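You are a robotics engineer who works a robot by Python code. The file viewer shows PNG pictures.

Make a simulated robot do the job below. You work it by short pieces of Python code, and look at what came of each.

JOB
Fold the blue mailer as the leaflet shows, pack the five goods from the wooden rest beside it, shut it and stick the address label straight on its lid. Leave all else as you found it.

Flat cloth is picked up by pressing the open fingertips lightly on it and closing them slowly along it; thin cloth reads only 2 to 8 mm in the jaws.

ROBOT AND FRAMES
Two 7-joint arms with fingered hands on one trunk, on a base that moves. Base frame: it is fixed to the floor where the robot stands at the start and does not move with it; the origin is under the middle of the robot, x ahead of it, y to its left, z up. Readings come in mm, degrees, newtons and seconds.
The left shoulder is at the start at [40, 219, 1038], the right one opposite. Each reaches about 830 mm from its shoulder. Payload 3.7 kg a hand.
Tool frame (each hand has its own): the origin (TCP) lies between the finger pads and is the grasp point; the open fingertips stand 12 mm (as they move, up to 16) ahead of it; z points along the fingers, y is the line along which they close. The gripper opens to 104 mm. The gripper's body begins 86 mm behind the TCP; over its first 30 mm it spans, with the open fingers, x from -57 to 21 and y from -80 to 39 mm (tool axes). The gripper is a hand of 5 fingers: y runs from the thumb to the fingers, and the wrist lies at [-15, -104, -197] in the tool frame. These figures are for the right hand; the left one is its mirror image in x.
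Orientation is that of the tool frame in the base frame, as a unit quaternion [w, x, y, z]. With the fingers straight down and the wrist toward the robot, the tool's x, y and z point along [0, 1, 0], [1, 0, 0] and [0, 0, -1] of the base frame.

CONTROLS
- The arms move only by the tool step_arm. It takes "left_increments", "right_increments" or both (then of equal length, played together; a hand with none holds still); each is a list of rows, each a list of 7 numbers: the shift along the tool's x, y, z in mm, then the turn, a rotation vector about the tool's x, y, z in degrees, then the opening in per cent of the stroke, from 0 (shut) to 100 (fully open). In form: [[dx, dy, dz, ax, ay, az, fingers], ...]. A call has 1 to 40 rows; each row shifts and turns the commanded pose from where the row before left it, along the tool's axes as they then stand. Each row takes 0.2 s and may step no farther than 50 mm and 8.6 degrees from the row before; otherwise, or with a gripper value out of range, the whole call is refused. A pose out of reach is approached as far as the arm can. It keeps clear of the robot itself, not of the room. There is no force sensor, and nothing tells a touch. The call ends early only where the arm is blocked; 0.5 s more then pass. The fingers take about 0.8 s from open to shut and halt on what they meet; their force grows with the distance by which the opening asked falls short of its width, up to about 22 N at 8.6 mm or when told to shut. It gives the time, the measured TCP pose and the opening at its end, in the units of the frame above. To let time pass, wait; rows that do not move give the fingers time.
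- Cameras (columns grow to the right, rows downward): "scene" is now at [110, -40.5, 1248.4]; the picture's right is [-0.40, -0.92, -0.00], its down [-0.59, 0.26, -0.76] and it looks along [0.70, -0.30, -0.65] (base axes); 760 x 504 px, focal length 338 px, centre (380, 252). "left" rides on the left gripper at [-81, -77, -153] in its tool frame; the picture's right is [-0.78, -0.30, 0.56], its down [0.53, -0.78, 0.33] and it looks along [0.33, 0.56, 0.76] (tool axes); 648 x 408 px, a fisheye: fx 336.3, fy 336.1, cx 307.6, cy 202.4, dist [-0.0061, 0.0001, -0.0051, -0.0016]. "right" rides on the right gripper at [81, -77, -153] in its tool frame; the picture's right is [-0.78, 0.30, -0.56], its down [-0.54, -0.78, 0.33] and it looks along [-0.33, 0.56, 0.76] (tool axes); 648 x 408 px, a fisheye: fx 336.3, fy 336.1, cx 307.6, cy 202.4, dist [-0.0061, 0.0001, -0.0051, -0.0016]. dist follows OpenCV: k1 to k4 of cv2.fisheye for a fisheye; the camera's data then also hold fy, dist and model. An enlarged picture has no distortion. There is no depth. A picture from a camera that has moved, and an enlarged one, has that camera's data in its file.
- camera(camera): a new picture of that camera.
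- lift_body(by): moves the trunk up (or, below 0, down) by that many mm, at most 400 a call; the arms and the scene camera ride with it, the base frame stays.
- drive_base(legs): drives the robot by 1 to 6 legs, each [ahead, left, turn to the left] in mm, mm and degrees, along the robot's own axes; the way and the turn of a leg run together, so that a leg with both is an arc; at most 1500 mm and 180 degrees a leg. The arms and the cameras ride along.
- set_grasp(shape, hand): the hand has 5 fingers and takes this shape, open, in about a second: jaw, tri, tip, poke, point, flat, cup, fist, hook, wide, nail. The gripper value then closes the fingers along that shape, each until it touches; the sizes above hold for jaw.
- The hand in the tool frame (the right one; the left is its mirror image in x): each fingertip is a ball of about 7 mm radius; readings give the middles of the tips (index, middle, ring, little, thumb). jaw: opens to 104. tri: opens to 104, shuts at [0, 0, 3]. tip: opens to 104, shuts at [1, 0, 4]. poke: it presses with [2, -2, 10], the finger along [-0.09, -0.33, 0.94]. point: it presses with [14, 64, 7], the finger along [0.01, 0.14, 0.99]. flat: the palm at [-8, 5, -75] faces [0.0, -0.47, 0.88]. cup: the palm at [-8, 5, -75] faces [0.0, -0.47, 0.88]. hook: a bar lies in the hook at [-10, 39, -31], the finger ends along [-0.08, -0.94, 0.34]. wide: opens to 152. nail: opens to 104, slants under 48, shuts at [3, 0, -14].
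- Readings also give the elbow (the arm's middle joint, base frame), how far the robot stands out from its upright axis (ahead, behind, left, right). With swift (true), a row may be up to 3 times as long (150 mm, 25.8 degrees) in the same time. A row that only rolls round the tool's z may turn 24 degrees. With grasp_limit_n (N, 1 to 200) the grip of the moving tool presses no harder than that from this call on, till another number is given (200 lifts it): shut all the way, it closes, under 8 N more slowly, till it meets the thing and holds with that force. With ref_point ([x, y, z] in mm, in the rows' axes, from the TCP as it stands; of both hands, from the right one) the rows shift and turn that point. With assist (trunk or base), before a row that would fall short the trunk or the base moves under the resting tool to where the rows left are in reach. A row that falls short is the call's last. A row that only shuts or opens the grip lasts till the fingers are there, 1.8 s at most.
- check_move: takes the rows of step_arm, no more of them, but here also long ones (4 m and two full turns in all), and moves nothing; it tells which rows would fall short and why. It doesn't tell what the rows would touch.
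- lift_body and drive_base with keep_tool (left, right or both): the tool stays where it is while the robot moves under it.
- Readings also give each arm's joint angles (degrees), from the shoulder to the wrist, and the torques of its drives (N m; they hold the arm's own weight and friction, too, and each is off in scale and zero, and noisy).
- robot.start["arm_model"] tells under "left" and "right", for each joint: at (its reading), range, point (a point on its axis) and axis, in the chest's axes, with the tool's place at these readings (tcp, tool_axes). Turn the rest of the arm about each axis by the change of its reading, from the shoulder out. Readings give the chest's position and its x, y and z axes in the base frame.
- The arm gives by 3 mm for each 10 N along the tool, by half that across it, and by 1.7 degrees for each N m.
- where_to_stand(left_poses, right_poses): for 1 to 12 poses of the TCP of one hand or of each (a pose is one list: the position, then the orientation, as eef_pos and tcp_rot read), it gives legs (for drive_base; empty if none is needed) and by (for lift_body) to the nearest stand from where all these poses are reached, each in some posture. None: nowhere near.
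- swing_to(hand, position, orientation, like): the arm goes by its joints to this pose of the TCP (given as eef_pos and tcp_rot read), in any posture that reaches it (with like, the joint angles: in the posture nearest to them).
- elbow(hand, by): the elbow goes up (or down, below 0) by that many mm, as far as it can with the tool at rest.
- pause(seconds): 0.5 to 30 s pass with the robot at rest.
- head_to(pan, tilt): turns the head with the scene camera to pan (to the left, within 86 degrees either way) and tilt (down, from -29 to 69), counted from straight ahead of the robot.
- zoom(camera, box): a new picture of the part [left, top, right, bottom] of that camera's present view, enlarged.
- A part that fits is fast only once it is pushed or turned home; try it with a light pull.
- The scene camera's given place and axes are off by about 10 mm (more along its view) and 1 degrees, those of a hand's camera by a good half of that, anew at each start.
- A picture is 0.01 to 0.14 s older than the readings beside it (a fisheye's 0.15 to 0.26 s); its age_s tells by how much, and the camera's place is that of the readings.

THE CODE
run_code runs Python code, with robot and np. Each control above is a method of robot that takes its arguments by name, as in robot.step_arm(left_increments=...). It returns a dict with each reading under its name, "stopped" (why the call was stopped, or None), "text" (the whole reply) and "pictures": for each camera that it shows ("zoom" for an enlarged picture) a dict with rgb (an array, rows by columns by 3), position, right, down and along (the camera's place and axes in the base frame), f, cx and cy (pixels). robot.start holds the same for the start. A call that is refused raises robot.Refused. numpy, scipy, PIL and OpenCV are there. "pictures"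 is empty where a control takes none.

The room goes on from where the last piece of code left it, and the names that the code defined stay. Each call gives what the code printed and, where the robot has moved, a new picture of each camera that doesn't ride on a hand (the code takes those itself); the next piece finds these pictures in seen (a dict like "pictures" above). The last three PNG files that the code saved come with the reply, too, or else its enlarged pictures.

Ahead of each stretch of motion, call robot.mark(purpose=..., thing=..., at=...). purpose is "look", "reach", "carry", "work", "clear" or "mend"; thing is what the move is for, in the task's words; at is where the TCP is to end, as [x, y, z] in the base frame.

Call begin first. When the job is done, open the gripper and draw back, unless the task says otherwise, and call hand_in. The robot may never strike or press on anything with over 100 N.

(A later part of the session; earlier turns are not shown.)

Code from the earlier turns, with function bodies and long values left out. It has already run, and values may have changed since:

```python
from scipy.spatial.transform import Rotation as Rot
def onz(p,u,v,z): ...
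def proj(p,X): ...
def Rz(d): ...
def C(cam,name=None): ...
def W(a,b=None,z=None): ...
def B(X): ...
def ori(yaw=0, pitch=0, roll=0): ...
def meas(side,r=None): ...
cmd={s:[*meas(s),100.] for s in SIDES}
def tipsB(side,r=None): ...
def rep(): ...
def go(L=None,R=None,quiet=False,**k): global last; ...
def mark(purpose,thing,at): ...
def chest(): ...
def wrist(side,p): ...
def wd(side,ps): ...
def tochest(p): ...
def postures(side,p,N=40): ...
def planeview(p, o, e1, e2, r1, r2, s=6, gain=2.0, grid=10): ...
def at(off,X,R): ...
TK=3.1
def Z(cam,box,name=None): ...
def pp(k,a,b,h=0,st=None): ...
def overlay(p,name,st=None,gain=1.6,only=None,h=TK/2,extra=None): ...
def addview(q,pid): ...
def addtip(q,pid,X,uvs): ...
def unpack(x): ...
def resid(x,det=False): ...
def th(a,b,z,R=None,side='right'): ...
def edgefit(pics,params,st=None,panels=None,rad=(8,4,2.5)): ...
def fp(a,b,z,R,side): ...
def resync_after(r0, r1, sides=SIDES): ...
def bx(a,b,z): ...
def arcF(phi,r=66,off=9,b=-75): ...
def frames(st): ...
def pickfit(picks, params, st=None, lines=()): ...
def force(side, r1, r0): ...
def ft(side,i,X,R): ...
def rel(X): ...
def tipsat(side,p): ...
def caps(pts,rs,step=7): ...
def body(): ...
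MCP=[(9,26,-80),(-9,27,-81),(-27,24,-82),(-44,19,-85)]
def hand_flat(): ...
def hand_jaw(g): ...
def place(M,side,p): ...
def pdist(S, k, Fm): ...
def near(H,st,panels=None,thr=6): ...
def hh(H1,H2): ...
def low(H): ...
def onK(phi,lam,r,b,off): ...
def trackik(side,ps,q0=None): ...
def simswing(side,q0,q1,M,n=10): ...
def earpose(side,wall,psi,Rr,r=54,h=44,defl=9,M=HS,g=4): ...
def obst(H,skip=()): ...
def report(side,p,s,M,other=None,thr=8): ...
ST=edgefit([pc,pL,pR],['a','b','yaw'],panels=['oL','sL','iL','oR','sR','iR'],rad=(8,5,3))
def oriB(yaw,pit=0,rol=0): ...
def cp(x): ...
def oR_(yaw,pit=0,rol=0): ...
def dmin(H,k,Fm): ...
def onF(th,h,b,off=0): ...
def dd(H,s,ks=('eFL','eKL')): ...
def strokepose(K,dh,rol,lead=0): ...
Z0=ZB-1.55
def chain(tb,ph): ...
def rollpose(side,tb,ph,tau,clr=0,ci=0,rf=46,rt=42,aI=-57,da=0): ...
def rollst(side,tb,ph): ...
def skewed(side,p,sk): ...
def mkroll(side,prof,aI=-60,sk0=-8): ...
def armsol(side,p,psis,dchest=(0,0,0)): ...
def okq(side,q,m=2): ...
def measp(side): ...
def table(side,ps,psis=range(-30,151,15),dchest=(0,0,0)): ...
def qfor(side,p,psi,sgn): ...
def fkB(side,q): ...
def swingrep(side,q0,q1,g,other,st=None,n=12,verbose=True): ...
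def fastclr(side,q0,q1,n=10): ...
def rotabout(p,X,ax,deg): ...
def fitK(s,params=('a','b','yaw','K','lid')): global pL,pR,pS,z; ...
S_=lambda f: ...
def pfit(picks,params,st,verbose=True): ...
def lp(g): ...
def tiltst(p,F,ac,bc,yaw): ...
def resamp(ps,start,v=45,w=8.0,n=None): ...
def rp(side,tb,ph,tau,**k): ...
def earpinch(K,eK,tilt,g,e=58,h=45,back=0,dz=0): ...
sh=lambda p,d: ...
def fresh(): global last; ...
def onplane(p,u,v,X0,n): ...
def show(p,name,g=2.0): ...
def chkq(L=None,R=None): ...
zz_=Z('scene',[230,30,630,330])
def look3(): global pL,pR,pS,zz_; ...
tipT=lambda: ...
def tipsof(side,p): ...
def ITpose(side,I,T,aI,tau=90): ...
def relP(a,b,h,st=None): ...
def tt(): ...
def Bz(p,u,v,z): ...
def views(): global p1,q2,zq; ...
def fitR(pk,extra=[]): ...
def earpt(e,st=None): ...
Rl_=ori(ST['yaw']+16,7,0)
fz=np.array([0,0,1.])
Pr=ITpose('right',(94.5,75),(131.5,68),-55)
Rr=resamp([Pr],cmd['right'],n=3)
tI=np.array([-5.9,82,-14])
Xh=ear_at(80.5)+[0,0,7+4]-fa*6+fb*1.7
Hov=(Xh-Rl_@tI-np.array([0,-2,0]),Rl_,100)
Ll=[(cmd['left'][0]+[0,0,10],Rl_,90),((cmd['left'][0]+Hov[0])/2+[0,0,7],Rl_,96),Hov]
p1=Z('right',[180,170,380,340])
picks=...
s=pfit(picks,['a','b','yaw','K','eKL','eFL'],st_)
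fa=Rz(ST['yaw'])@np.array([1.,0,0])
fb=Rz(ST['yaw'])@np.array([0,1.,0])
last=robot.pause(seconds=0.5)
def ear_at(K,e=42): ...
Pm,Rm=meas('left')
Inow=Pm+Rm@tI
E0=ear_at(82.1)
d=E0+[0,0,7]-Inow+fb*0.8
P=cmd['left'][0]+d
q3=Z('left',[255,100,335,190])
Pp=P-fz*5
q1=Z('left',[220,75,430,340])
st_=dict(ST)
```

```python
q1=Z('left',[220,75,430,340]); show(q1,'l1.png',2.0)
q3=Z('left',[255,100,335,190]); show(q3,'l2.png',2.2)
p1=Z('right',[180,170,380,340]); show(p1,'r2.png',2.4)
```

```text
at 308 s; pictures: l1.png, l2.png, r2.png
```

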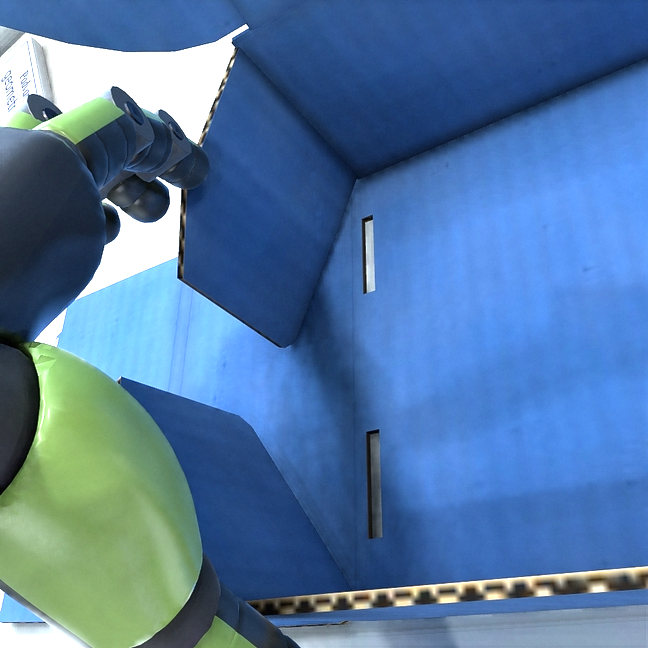

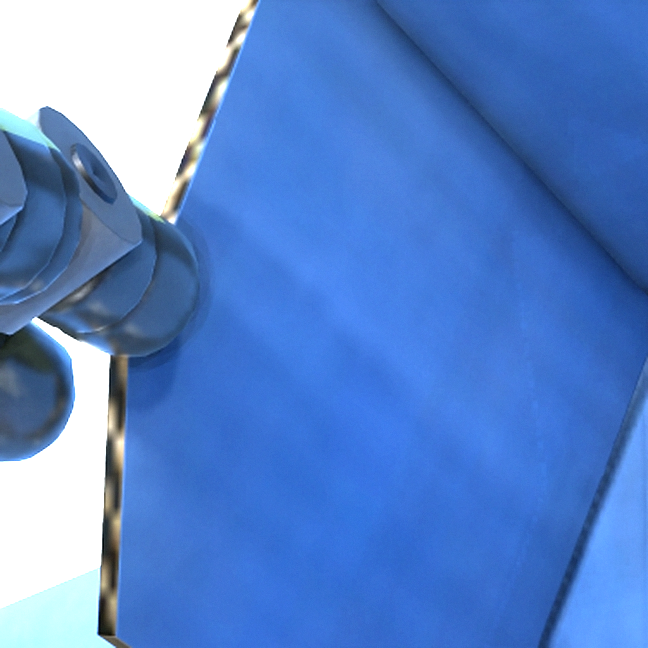

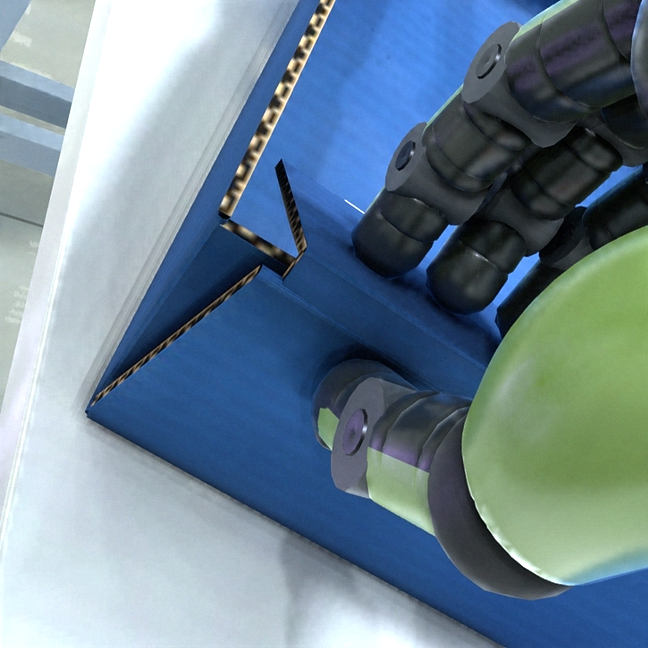

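```python
picks=[(q1,'base',58.2,114.4,373,215),(q1,'base',25.4,114.4,375.5,291),(q1,'base',25.4,119.4,364,294),(q1,'base',-25.4,114.4,379.5,429),(q1,'base',-58.2,114.4,382.5,537),(q1,'base',-58.2,119.4,369,539),
(q1,'iL',73.6,284.7,68,306),
(q1,'eKL',154.3,119.9,237,48),(q1,'eKL',139.6,194.9,181,277),(q1,'eKL',85.3,194.9,283,346),(q1,'eFL',-85.3,194.9,238,415),(q1,'eFL',-139.6,194.9,121,379)]
s=pfit(picks,['a','b','yaw','K','eKL','eFL','F'],st_)
Pm,Rm=meas('left'); Inow=Pm+Rm@tI
Rf,tf=frames(s)['eKL']; print((Inow-tf)@Rf)
print([ (np.array(onplane(q1,u,v,W(pp('F',-157.3,0,0,s)),np.array([0,0,1.])))) for u,v in [(300,604),(640,579)]])
for u,v in [(300,604),(640,579)]:
    X=B(onz(q1,u,v,Z0+77.5)); print(Rz(-s['yaw'])@(X-[s['a'],s['b'],0]))
```

```text
{'a': -78.8, 'b': -31.0, 'yaw': -17.2, 'K': 90.1, 'eKL': 67.7, 'eFL': 58.4, 'F': 82.0} [-0.  0. -0. -0. -1.  0.  0. -0.  0. -0. -0. -0.  3.  1.  0. -0. -0.  0.  0.  1.  0.  0. -1. -1.]
[154.9 166.2   1.4]
[array([-138.5,   81.1,  879.6]), array([-155.5,   27.1,  879.6])]
[-90.1  89.4 879.7]
[-90.4  32.8 879.7]
at 308 s; pictures: none, as the robot has not moved
```

```python
ST.update({k:float(s[k]) for k in ['a','b','yaw','K','eKL','eFL','F']})
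fa=Rz(ST['yaw'])@np.array([1.,0,0]); fb=Rz(ST['yaw'])@np.array([0,1.,0])
tw=lambda g: np.array([-5.9,82-0.69*(100-g),-14+0.56*(100-g)])
Xc=cmd['left'][0]+Rl_@tw(100)+fb*0.6-fz*0.8
for g in (96,92,88,85):
    go(L=[(Xc-Rl_@tw(g),Rl_,g)],quiet=True)
    print(g,tipT(),np.round(meas('left')[0]-cmd['left'][0],1),(rel(tipsB('left')[0])-[0,0,Z0]).round(1),(rel(tipsB('left')[4])-[0,0,Z0]).round(1))
q1=Z('left',[220,75,430,340]); st_=dict(ST); st_.update(F=88); overlay(q1,'l3.png',st_,2.0,extra=[meas('left')[0]+meas('left')[1]@tw(85)])
p1=Z('right',[180,170,380,340]); show(p1,'r2.png',2.4); tt()
```

```text
96 [ -6.6  78.2 -11.5] [ 0.7 -1.1  2.1] [ 36.3 135.4  74.3] [-105.6   93.8   52.4]
92 [ -5.8  76.9 -10.5] [0.8 0.1 2.2] [ 37.  138.   75.6] [-107.6   95.9   54.4]
88 [-6.2 74.9 -9.1] [ 0.3 -0.6  2.4] [ 37.5 136.8  76.8] [-105.1   94.8   55.9]
85 [-6.3 70.4 -6.1] [0.7 0.1 1.7] [ 35.6 136.7  74.5] [-93.5 100.6  53.9]
left [[35.6, 136.7, 74.5], [31.1, 153.2, 73.9], [25.6, 167.6, 75.2], [15.0, 182.0, 94.8], [-93.5, 100.6, 53.9]]
right [[-57.5, -103.4, 75.2], [-39.6, -100.5, 76.5], [-24.4, -102.2, 79.8], [-8.2, -104.0, 90.7], [-50.3, -133.2, 70.6]]
at 311 s; pictures: scene, l3.png, r2.png
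```

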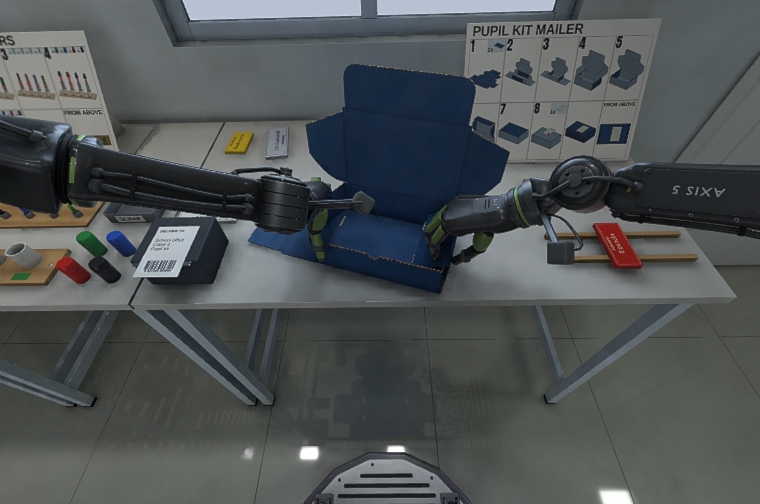

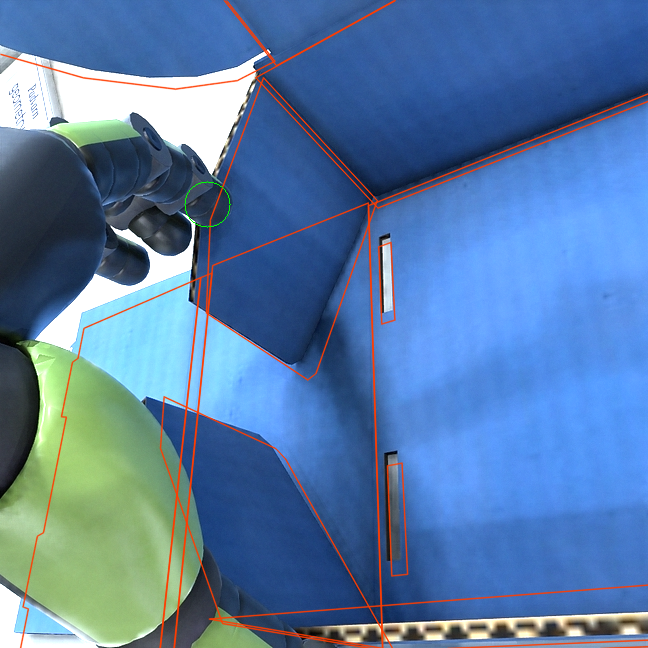

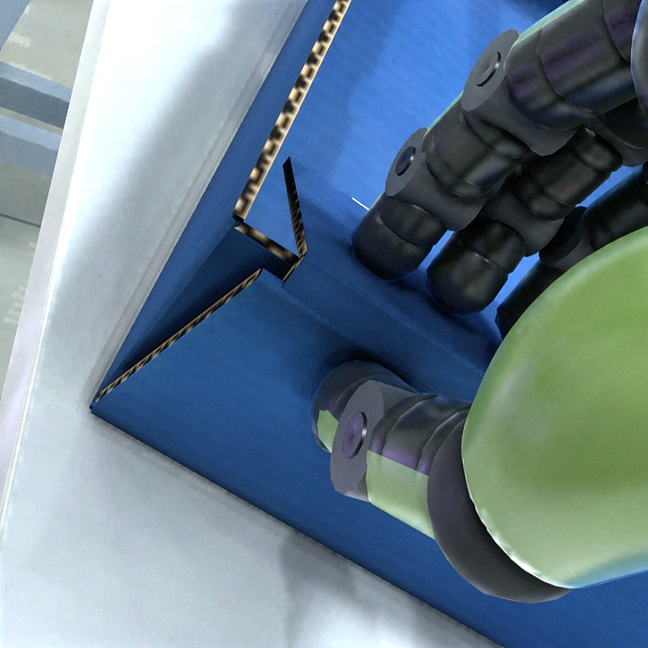

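```python
Xc=Xc-fz*2-fa*0.5-fb*0.5
tw=lambda g: np.array([-5.9,82-0.72*(100-g),-14+0.52*(100-g)])
for g in (82,79):
    go(L=[(Xc-Rl_@tw(g),Rl_,g)],quiet=True)
    print(g,tipT(),np.round(meas('left')[0]-cmd['left'][0],1),(rel(tipsB('left')[0])-[0,0,Z0]).round(1),(rel(tipsB('left')[4])-[0,0,Z0]).round(1))
q1=Z('left',[220,75,430,340]); show(q1,'l1.png',2.0); st_=dict(ST); st_.update(F=88); overlay(q1,'l3.png',st_,2.0,extra=[meas('left')[0]+meas('left')[1]@tw(79)])
p1=Z('right',[180,170,380,340]); show(p1,'r2.png',2.4); tt()
```

```text
82 [-4.8 68.9 -4. ] [ 0.8 -0.5  4.4] [ 36.  137.6  74.6] [-88.6 100.8  53.8]
79 [-5.8 67.5 -3.1] [-0.8  0.2  4. ] [ 35.3 137.   75. ] [-88.4 101.5  55.1]
left [[35.3, 137.0, 75.0], [29.3, 152.4, 72.6], [20.5, 166.7, 73.2], [10.2, 180.7, 90.8], [-88.4, 101.5, 55.1]]
right [[-57.7, -102.9, 75.4], [-39.7, -100.7, 76.2], [-24.5, -102.3, 79.5], [-8.4, -104.2, 90.4], [-50.7, -133.2, 70.9]]
at 312 s; pictures: scene, l1.png, l3.png, r2.png
```

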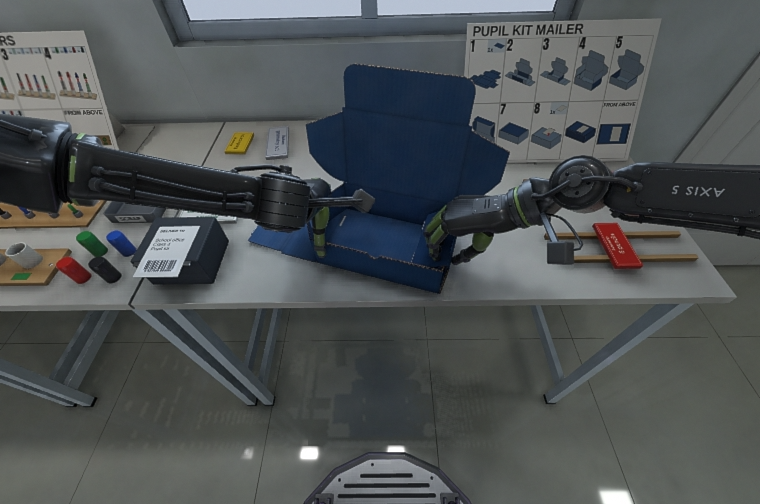

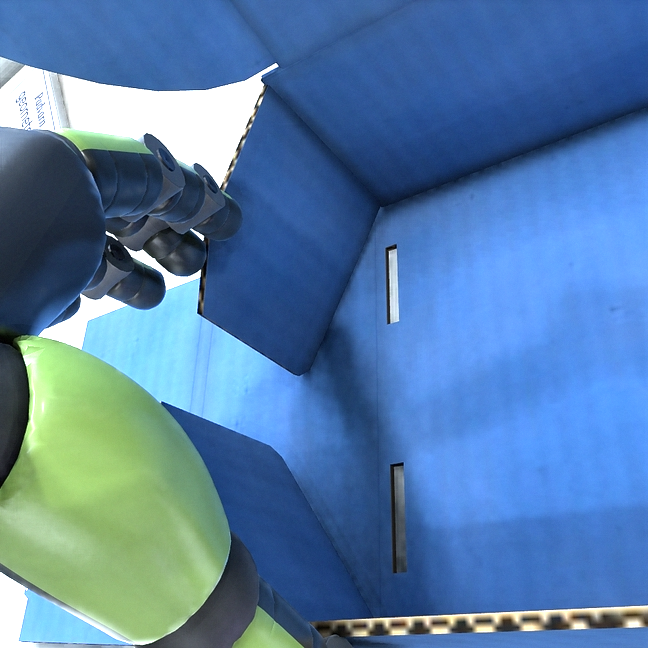

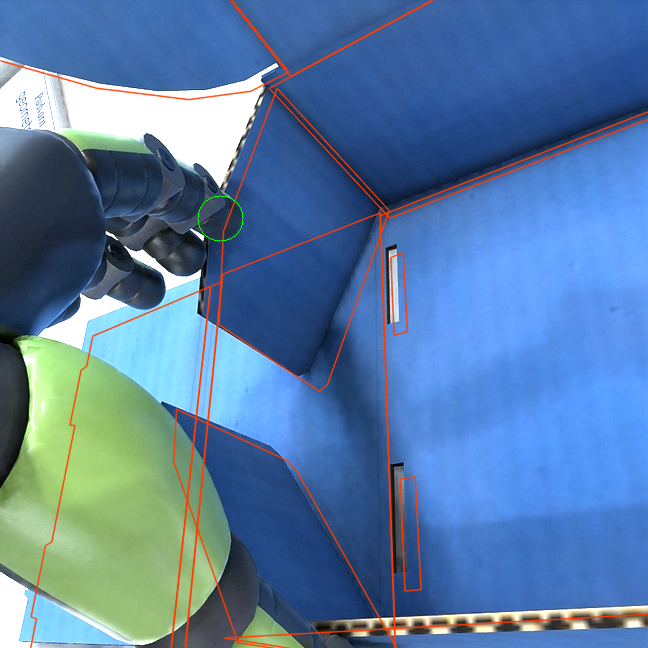

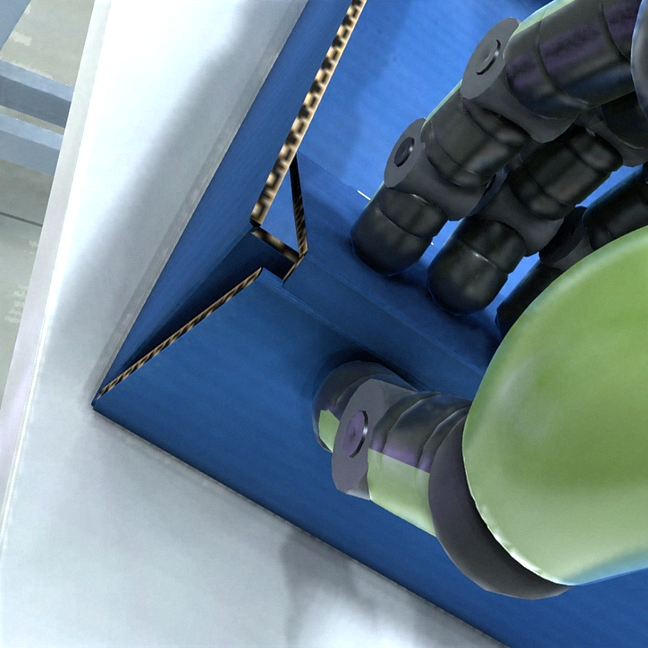

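```python
picks=[(q1,'base',58.2,114.4,397,244),(q1,'base',25.4,114.4,399.5,321),(q1,'base',25.4,119.4,388,324),(q1,'base',-25.4,114.4,404,462),(q1,'base',-58.2,114.4,407,571),(q1,'base',-58.2,119.4,394,573),
(q1,'iL',73.6,284.7,88,321),
(q1,'eKL',154.3,119.9,264,86),(q1,'eKL',139.6,194.9,201,314),(q1,'eKL',85.3,194.9,299,375),(q1,'eFL',-85.3,194.9,270,446),(q1,'eFL',-139.6,194.9,163,403)]
s=pfit(picks,['a','b','yaw','K','eKL','eFL','F'],st_)
for u,v in [(330,628),(640,619)]:
    X=B(onz(q1,u,v,Z0+77.9)); print(Rz(-s['yaw'])@(X-[s['a'],s['b'],0]))
pk=[(p1,'F',-157.3,-120.4,257,221),(p1,'oR',-80.5,-202,260,270),(p1,'oR',-80.5,-123.2,97,402),(p1,'sR',-76.4,-202,284,282),(p1,'sR',-76.4,-208.5,303,254),(p1,'iR',-73.6,-284.7,294,160)]
s2=pfit(pk,['a','b','F','oR','sR','iR'],s)
```

```text
{'a': -73.7, 'b': -28.7, 'yaw': -18.0, 'K': 92.0, 'eKL': 63.5, 'eFL': 58.1, 'F': 86.4} [-0.  0. -0. -0. -1.  0. -0. -0.  0. -0. -1. -0.  3.  2.  1. -1. -0.  0.  0.  0.  0.  0. -1. -1.]
[-85.2  90.6 880.1]
[-85.7  37.5 880.1]
{'a': -72.6, 'b': -30.7, 'F': 85.6, 'oR': 85.8, 'sR': 30.6, 'iR': 100.6} [-0.  0.  1.  0. -1. -1.  0.  0.  1.  0. -1. -1.]
at 312 s; pictures: none, as the robot has not moved
```

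```python
ST.update(a=-73.0,b=-30.5,yaw=-18.0,K=91,F=85.8,eKL=63.5,eFL=58.1,oR=85.8,sR=36,iR=95)
fa=Rz(ST['yaw'])@np.array([1.,0,0]); fb=Rz(ST['yaw'])@np.array([0,1.,0])
tt(); print(tipsof('right',cmd['right']),cmd['right'][2])
Pm,Rm=meas('right'); print('err rel',(Rz(-ST['yaw'])@(Pm-cmd['right'][0])).round(1))
seq=[((99.5,72),(132.5,66)),((101,64),(131,61)),((103.5,57),(130.5,56)),((106.5,51),(130,52)),((109.5,46),(129.5,49))]
Rr=[ITpose('right',I,T,-55) for (I,T) in seq]
print([round(p[2]) for p in Rr],chkq(R=Rr))
```

```text
left [[27.8, 135.2, 75.0], [21.7, 150.5, 72.6], [12.6, 164.7, 73.2], [2.1, 178.6, 90.8], [-95.3, 97.9, 55.1]]
right [[-61.6, -106.1, 75.4], [-43.6, -103.5, 76.2], [-28.4, -105.0, 79.5], [-12.2, -106.6, 90.4], [-54.1, -136.2, 70.9]]
(array([ -58. , -103.7,   75. ]), array([ -49.9, -140.3,   68. ])) 21.39426130380428
err rel [-3.7  0.2  1.1]
[17, 14, 11, 8, 5] check 5 : every row is in reach
at 312 s; pictures: scene
```

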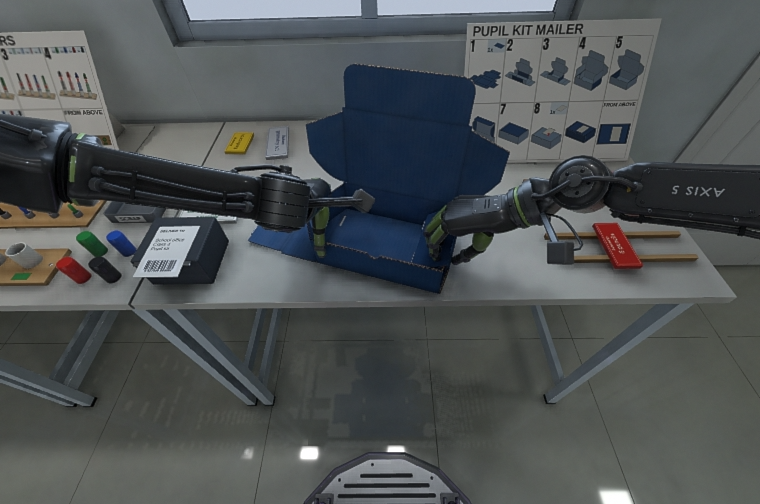

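```python
seq=[((100,72),(133.5,66)),((101.5,64),(131.5,61)),((104,57),(131,56)),((107,51),(130.5,52)),((110,46),(130,49))]
Rr=[ITpose('right',I,T,-57) for (I,T) in seq]
mark('work','right inner panel of the mailer',Rr[-1][0])
go(R=Rr); tt()
q1=Z('left',[220,75,430,340]); show(q1,'l1.png',2.0)
p1=Z('right',[200,190,380,330]); show(p1,'r2.png',2.6); zq=Z('scene',[300,170,500,310]); show(zq,'z.png',2.5)
```

```text
t 313.8 | ["right joints allow a turn about the tool's z of: [10.0, -330.0]"]
left P [-71.   93.7 864.6] err [-0.4  0.3  3.5] rot [-0.4 -0.5  0.2] gap 122.1 q [ 100.   30. -123.  106.   40.  -59.  102.]
right P [-160.1 -125.7  857.6] err [-1.7  2.6  4.9] rot [ 0.1 -0.4  0.2] gap 18.0 q [ 109.   36. -133.  103.  -65.   27.  155.]
left [[30.3, 135.4, 74.7], [22.0, 150.9, 71.8], [17.4, 166.9, 76.6], [6.2, 179.3, 94.5], [-100.5, 96.0, 56.2]]
right [[-59.7, -104.9, 51.8], [-42.0, -103.7, 52.1], [-26.2, -105.7, 55.7], [-11.2, -100.7, 66.2], [-54.4, -125.4, 54.3]]
at 314 s; pictures: scene, l1.png, r2.png, z.png
```

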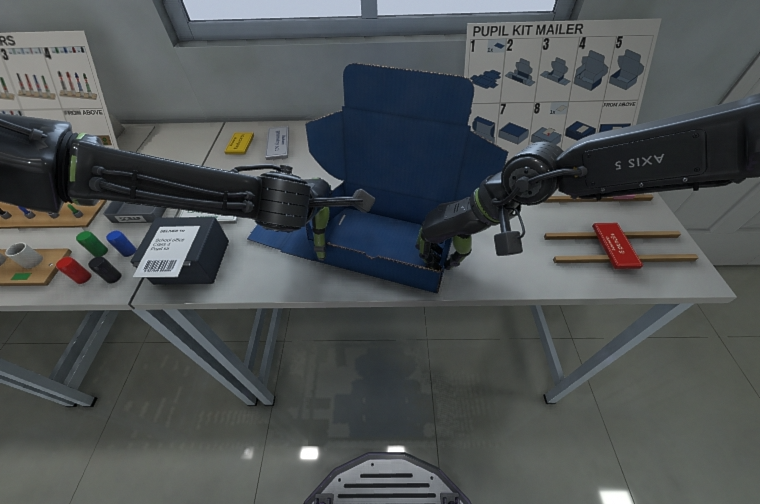

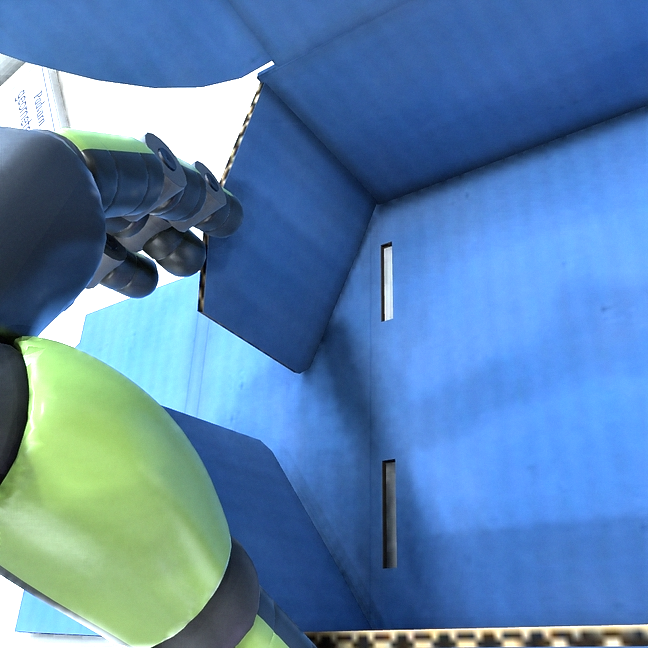

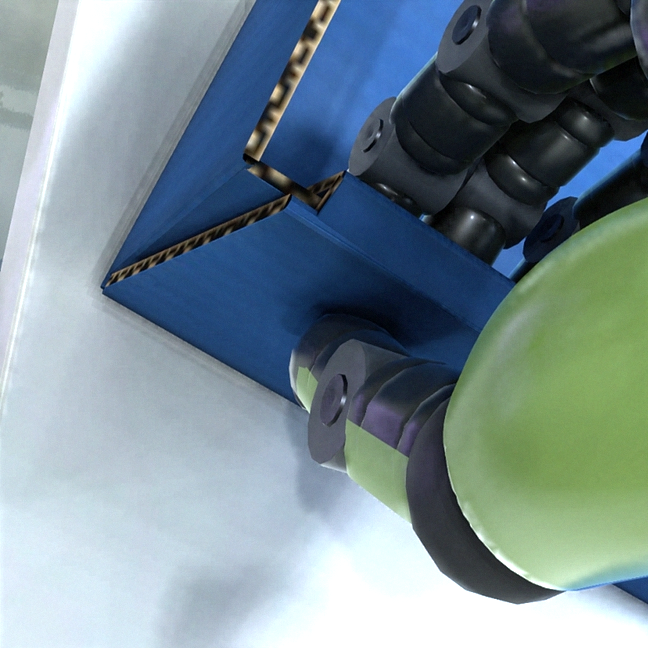

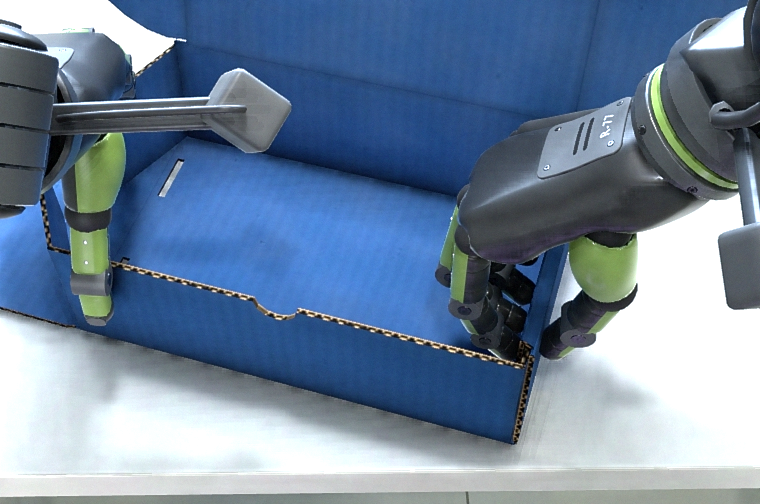

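```python
p2=Z('right',[258,208,318,256]); show(p2,'r3.png',2.6)
zq=Z('scene',[418,245,462,295]); show(zq,'z.png',3.0)
q2=Z('left',[440,10,620,160]); show(q2,'l.png',3.0)
```

```text
at 314 s; pictures: r3.png, z.png, l.png
```

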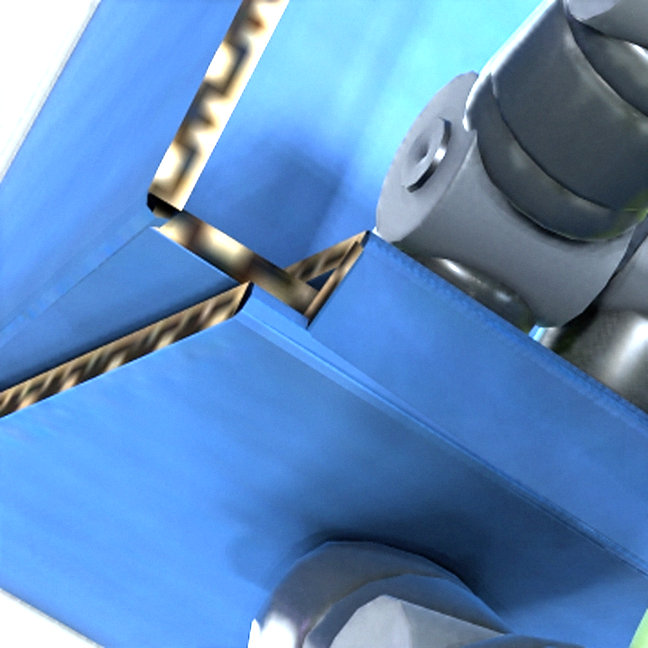

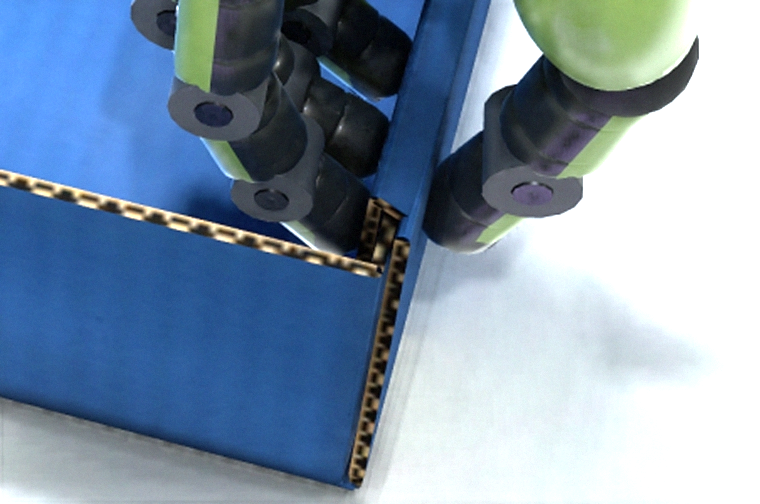

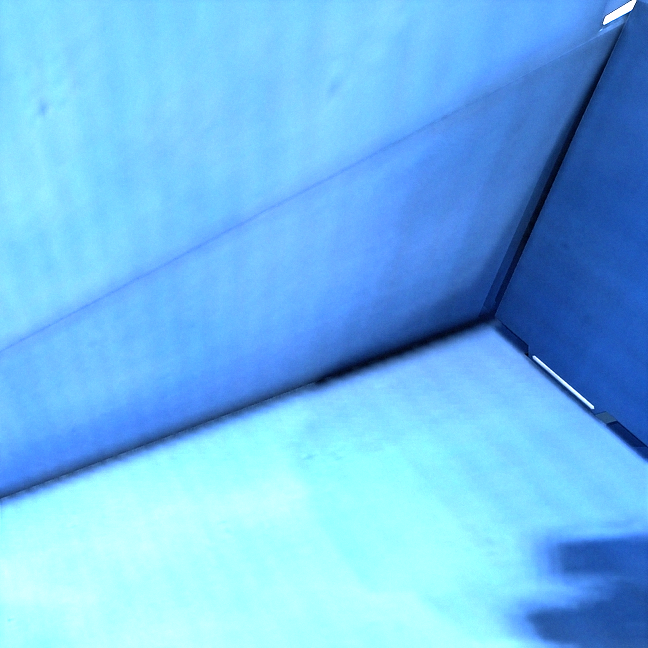

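```python
def pix(p,X):
    return np.ravel(proj(p,W(*X)))[:2]
pL=C('left'); st_=dict(ST); st_.update(oR=90,sR=62,iR=118,eFR=90,eKR=90,b=-27.5)
c=pix(pL,pp('base',42,-117,0,st_)); print(c)
q2=Z('left',[c[0]-32,c[1]-32,c[0]+32,c[1]+32]); show(q2,'l.png',3.2)
overlay(q2,'l2.png',st_,3.2,only=['iR','base'],h=-TK/2)
```

```text
[632.  103.1]
at 314 s; pictures: l.png, l2.png
```

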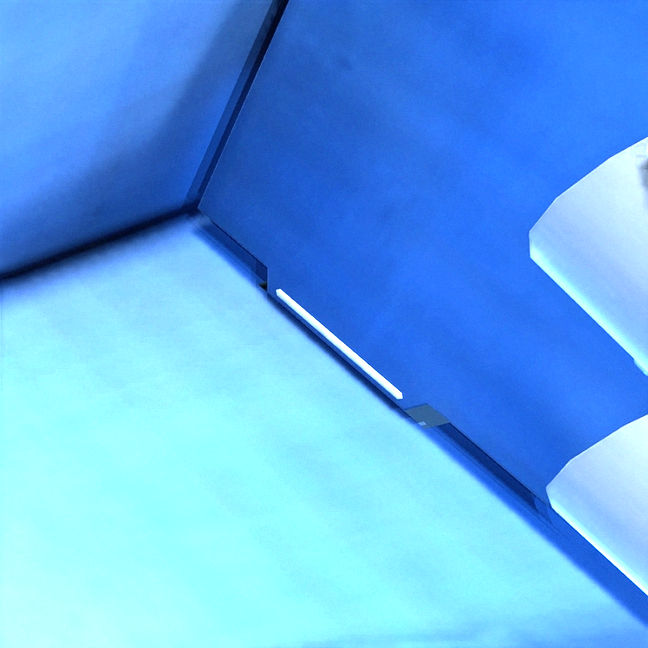

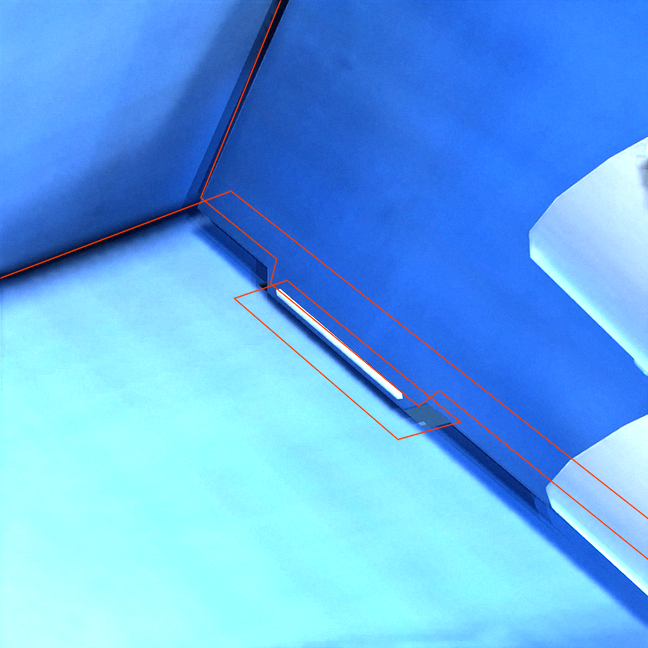

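```python
pk=[(p2,'F',-157.3,-120.4,166,198),(p2,'oR',-80.5,-202,244,298),(p2,'sR',-76.4,-202,309,320),(p2,'sR',-76.4,-208.5,364,237),(p1,'oR',-80.5,-123.2,108,283),(p2,'eFR',-155.3,-119.9,168,222)]
st_=dict(ST); st_.update(oR=90,sR=62,iR=118,eFR=90,eKR=90,b=-27.5)
s2=pfit(pk,['a','b','dz','F','oR','sR'],st_); s2['iR']=180-s2['sR']-(s2['oR']-90)
overlay(p2,'r3.png',s2,2.6,only=['F','oR','sR','iR','eFR'],h=0)
picks=[(q1,'base',58.2,114.4,392,242),(q1,'base',25.4,114.4,393,319),(q1,'base',25.4,119.4,381.5,322),(q1,'base',-25.4,114.4,395.5,459),(q1,'base',-58.2,114.4,397,567),(q1,'base',-58.2,119.4,383.5,569),
(q1,'eKL',154.3,119.9,261,83),(q1,'eKL',139.6,194.9,201,312),(q1,'eKL',85.3,194.9,297,373),(q1,'eFL',-85.3,194.9,260,440)]
s=pfit(picks,['a','b','yaw','K','eKL','eFL'],st_)
for u,v in [(330,640),(640,637)]:
    X=B(onz(q1,u,v,Z0+77.7)); print(Rz(-s['yaw'])@(X-[s['a'],s['b'],0]))
```

```text
{'a': -69.6, 'b': -23.9, 'dz': -4.1, 'F': 83.7, 'oR': 90.4, 'sR': 63.5} [ 0.  1.  1. -0. -0.  0. -0.  0. -0. -0. -0. -1.]
{'a': -73.7, 'b': -28.2, 'yaw': -18.8, 'K': 92.0, 'eKL': 65.3, 'eFL': 57.9} [-0. -0.  0. -0. -0. -0. -0. -0.  0. -0. -0. -0.  0. -0. -1.  0.  0.  0.  1.  1.]
[-87.9  87.1 879.9]
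[-88.1  34.5 879.9]
at 314 s; pictures: r3.png
```

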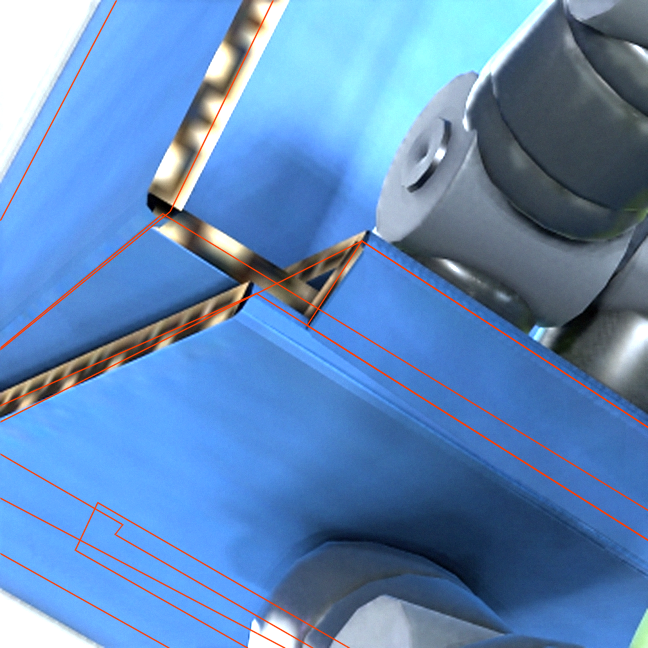

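```python
ST.update(a=-73.3,b=-28.0,yaw=-18.8,K=91.5,F=83.6,eKL=65,eFL=58,oR=90,sR=63,iR=117,eFR=90,eKR=90)
fa=Rz(ST['yaw'])@np.array([1.,0,0]); fb=Rz(ST['yaw'])@np.array([0,1.,0])
p=cmd['right']
go(L=[(Xc+fa*1.5-Rl_@tw(76),Rl_,75)],R=[(p[0]-fb*1.5,p[1],0)],quiet=True); tt(); print(last['right_finger_gap'])
go(R=[(p[0]-fb*2.5-fz*d,p[1],0) for d in (4,8,12)]); tt()
def tabview(n='l.png'):
    global q2
    pL=C('left'); c=pix(pL,pp('base',42,-117,0)); q2=Z('left',[c[0]-32,c[1]-32,c[0]+32,c[1]+32]); show(q2,n,3.2)
def spineview(n='r3.png'):
    global p2
    pR=C('right'); c=pix(pR,pp('sR',-76.4,-202,0)); p2=Z('right',[c[0]-36,c[1]-36,c[0]+36,c[1]+36]); show(p2,n,2.6)
tabview(); spineview()
```

```text
left [[19.8, 128.9, 65.6], [20.7, 147.6, 68.1], [14.0, 162.7, 69.6], [3.7, 175.6, 89.8], [-81.1, 98.8, 54.1]]
right [[-55.5, -108.1, 50.6], [-38.7, -107.9, 50.7], [-23.1, -109.2, 55.1], [-7.7, -106.7, 66.2], [-50.5, -127.3, 54.2]]
13.2
t 315.8 | ["right joints allow a turn about the tool's z of: [10.0, -330.0]"]
left P [-68.6  93.4 864.5] err [-1.4  0.5  1.5] rot [-0.4 -0.   0.1] gap 115.0 q [ 100.   30. -122.  105.   41.  -58.  100.]
right P [-159.4 -125.9  854.2] err [-0.2  4.8 13.5] rot [ 0.5 -0.6  0.1] gap 12.8 q [ 108.   36. -132.  103.  -65.   26.  154.]
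left [[25.8, 132.4, 69.9], [21.3, 148.4, 68.7], [15.5, 163.4, 72.3], [5.3, 177.5, 91.5], [-95.4, 94.2, 55.8]]
right [[-55.3, -108.8, 48.0], [-39.3, -108.7, 49.8], [-23.6, -108.8, 52.3], [-7.9, -106.7, 63.2], [-51.0, -126.9, 51.2]]
at 316 s; pictures: scene, l.png, r3.png
```

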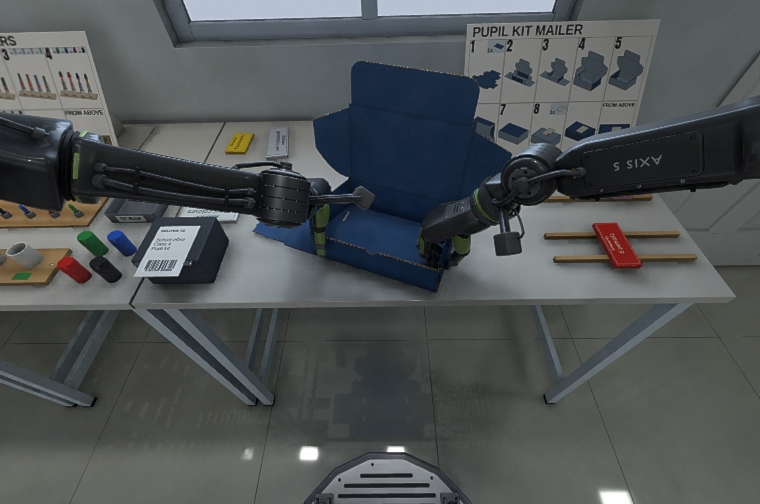

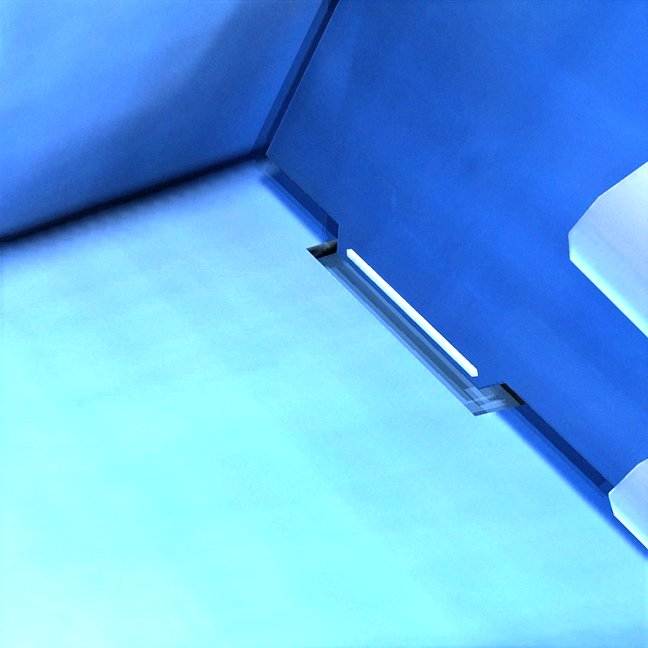

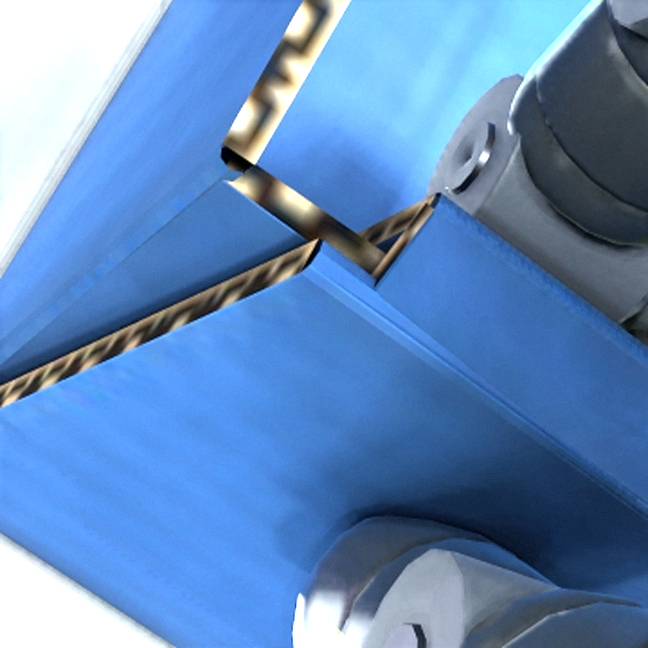

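```python
look3()
q1=Z('left',[220,75,430,340]); show(q1,'l1.png',2.0)
st_=dict(ST); st_.update(yaw=-22,a=-66,b=-30,lid=-16)
s3=edgefit([zz_],['a','b','yaw','lid'],st_,panels=['K','lid','tuck','dL','dR','oL','iL','sL'],rad=(10,6,4,2.5))
overlay(zz_,'z.png',s3,1.5); overlay(q1,'l3.png',s3,2.0)
```

```text
{'a': -62.9, 'b': -32.7, 'yaw': -20.9, 'lid': -9.6} [115] res 0.38
at 316 s; pictures: l1.png, z.png, l3.png
```

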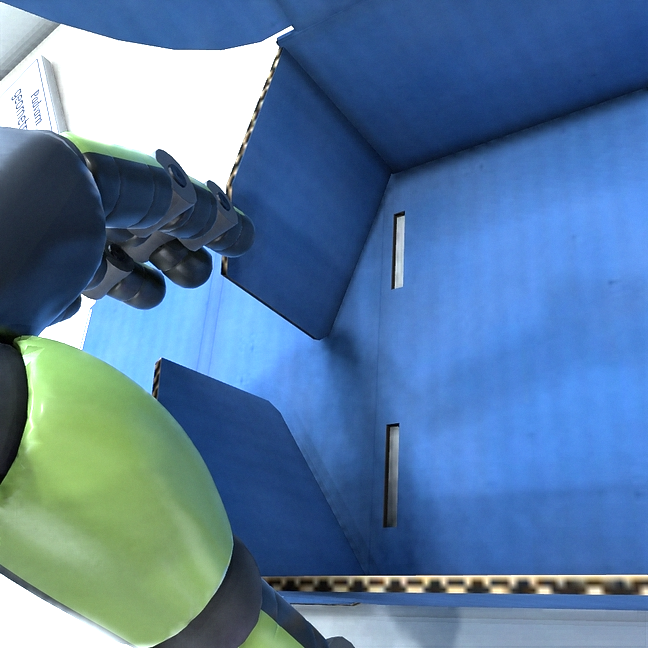

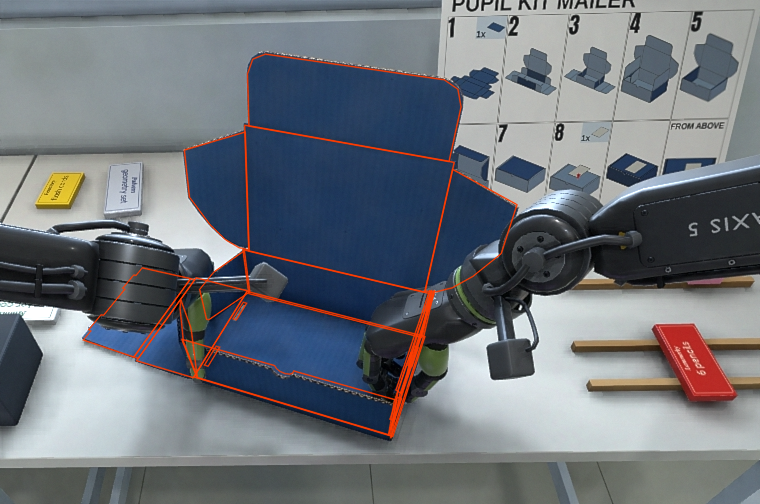

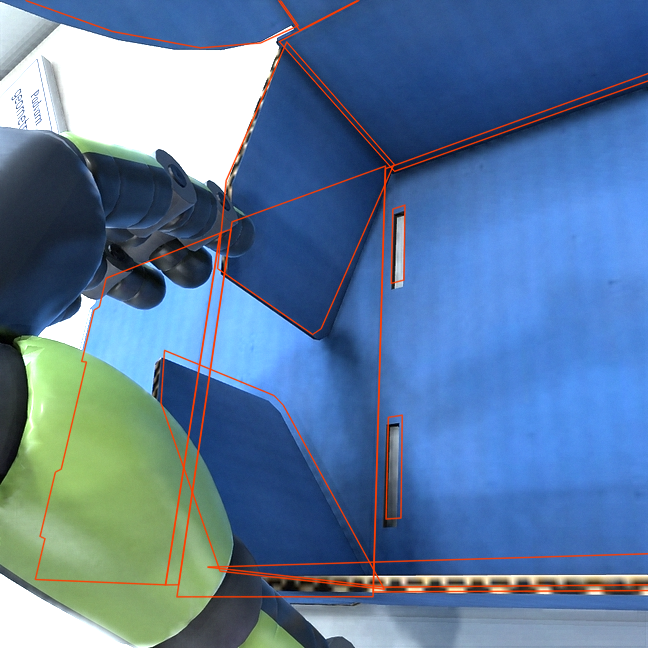

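```python
picks=[(q1,'base',58.2,114.4,405,211),(q1,'base',25.4,114.4,403,288),(q1,'base',25.4,119.4,391.5,289),(q1,'base',-25.4,114.4,399.5,423),(q1,'base',-58.2,114.4,397,526),(q1,'base',-58.2,119.4,384,527),
(q1,'eKL',154.3,119.9,281,48),(q1,'eKL',139.6,194.9,224,273),(q1,'eKL',85.3,194.9,317,339),(q1,'eFL',-85.3,194.9,268,401),(q1,'eFL',-139.6,194.9,159,360),(q2,'base',58.2,-114.4,305,247),(q2,'base',25.4,-114.4,475,414)]
s=pfit(picks,['a','b','yaw','K','eKL','eFL','F'],s3)
ST.update({k:float(s[k]) for k in ['a','b','yaw','K','eKL','eFL','F','lid']})
fa=Rz(ST['yaw'])@np.array([1.,0,0]); fb=Rz(ST['yaw'])@np.array([0,1.,0]); tt()
def hand_poke():
    M=body()
    M['index']=caps([(1.4,0.3,3.4),(3.5,8,-19),(6,17,-48),MCP[0]],[7.5,8.5,9,10])
    for n,m in zip(['middle','ring','little'],MCP[1:]):
        m=np.array(m,float); M[n]=caps([m,m+[0,8,48],m+[0,-18,62],m+[0,-32,45]],[10,10,9,8])
    M['thumb']=caps([(2,-38,-112.),(4,-42,-85),(4,-44,-55),(0,-35,-25)],[14,16,11,8])
    return M
HP=hand_poke()
Pm,Rm=meas('right'); HR=place(hand_jaw(3),'right',(Pm,Rm,3))
res=[]
for aP in (28,36,44,52):
  for yw in range(-110,-19,15):
    for pit in (10,20,30,40):
      for rol in (-15,0,15,30):
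        R_=ori(ST['yaw']+yw,pit,0); R_=Rot.from_rotvec(fb*np.radians(rol)).as_matrix()@R_
        X=bx(aP,-118.5,Z0+83.3+7); P=X-R_@np.array([-1.4,0.3,3.4])
        H=place(HP,'left',(P,R_,0))
        d1=hh(H,HR); H2=dict(H); H2['index']=H['index'][4:]
        n=near(H2,ST,['lid','dR','K','F','tuck','sR','iR'],thr=40); d2=n[0] if n else (40,)
        fd=R_@np.array([0.09,-0.33,0.94])
        res.append((min(d1[0],d2[0]),aP,yw,pit,rol,d1,d2[:3],round(float(np.degrees(np.arccos(-fd[2])))),wd('left',[(P,R_,0)])[0]))
res=[r for r in res if r[7]<=25]
res.sort(key=lambda r:-r[0])
for r in res[:25]: print(r)
```

```text
{'a': -65.9, 'b': -31.2, 'yaw': -21.6, 'K': 91.7, 'eKL': 68.5, 'eFL': 58.3, 'F': 83.1} [ 1.  0.  1. -1.  0.  0.  1. -0.  1.  0.  0. -0.  1. -1. -0.  1.  0.  0.  0.  0. -0. -0. -0.  1. -1.  1.]
left [[11.3, 133.8, 69.9], [6.1, 149.6, 68.7], [-0.5, 164.2, 72.3], [-11.3, 177.8, 91.5], [-107.9, 89.8, 55.8]]
right [[-58.0, -111.0, 48.0], [-42.1, -110.2, 49.8], [-26.4, -109.6, 52.3], [-10.8, -106.7, 63.2], [-52.9, -128.9, 51.2]]
(4, 28, -65, 40, 0, (4, 'index', 'palm'), (6.9, 'lid', 'little'), 21, np.float64(547.0))
(3.4, 28, -65, 30, 0, (6, 'thumb', 'little'), (3.4, 'lid', 'little'), 12, np.float64(543.0))
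(1.1, 28, -80, 40, 0, (10, 'index', 'palm'), (1.1, 'lid', 'little'), 21, np.float64(599.0))
(0.6, 28, -80, 30, 0, (11, 'index', 'palm'), (0.6, 'dR', 'little'), 12, np.float64(591.0))
(0, 36, -80, 30, -15, (0, 'index', 'palm'), (1.7, 'lid', 'little'), 24, np.float64(571.0))
(-0.1, 44, -65, 30, -15, (2, 'palm', 'palm'), (-0.1, 'lid', 'little'), 25, np.float64(536.0))
(-0.3, 28, -65, 20, 0, (6, 'thumb', 'little'), (-0.3, 'lid', 'little'), 5, np.float64(545.0))
(-0.8, 36, -95, 20, -15, (0, 'index', 'palm'), (-0.8, 'dR', 'little'), 20, np.float64(598.0))
(-1.0, 28, -80, 20, 0, (12, 'index', 'palm'), (-1.0, 'dR', 'little'), 5, np.float64(588.0))
(-1.0, 36, -65, 40, 0, (11, 'index', 'palm'), (-1.0, 'lid', 'little'), 21, np.float64(555.0))
(-1.1, 44, -65, 20, -15, (2, 'palm', 'palm'), (-1.1, 'lid', 'little'), 20, np.float64(528.0))
(-1.4, 44, -50, 40, 0, (3, 'thumb', 'little'), (-1.4, 'lid', 'little'), 21, np.float64(515.0))
(-1.8, 36, -95, 30, -15, (5, 'index', 'palm'), (-1.8, 'lid', 'little'), 22, np.float64(615.0))
(-2, 36, -80, 20, -15, (-2, 'index', 'palm'), (1.7, 'lid', 'little'), 20, np.float64(559.0))
(-2, 36, -50, 30, 0, (-2, 'thumb', 'little'), (1.1, 'lid', 'little'), 12, np.float64(507.0))
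(-2, 36, -50, 40, 0, (-2, 'thumb', 'little'), (6.5, 'lid', 'little'), 21, np.float64(507.0))
(-2.8, 28, -80, 10, 0, (12, 'palm', 'palm'), (-2.8, 'dR', 'little'), 11, np.float64(588.0))
(-3, 28, -95, 30, -15, (-3, 'index', 'palm'), (6.1, 'lid', 'little'), 22, np.float64(607.0))
(-3, 36, -65, 10, -15, (-3, 'palm', 'palm'), (2.7, 'dR', 'little'), 19, np.float64(520.0))
(-3.6, 28, -50, 30, 15, (-3, 'thumb', 'little'), (-3.6, 'lid', 'little'), 6, np.float64(528.0))
(-4.0, 28, -65, 10, 0, (2, 'thumb', 'palm'), (-4.0, 'dR', 'little'), 11, np.float64(553.0))
(-4, 36, -95, 10, -15, (-4, 'index', 'palm'), (-0.0, 'dR', 'little'), 23, np.float64(585.0))
(-4, 36, -80, 10, -15, (-4, 'palm', 'palm'), (1.4, 'lid', 'little'), 21, np.float64(552.0))
(-4, 36, -65, 20, -15, (-4, 'palm', 'palm'), (6.8, 'lid', 'little'), 20, np.float64(521.0))
(-4, 44, -50, 20, -15, (-4, 'thumb', 'palm'), (2.5, 'lid', 'little'), 20, np.float64(494.0))
at 316 s; pictures: none, as the robot has not moved
```

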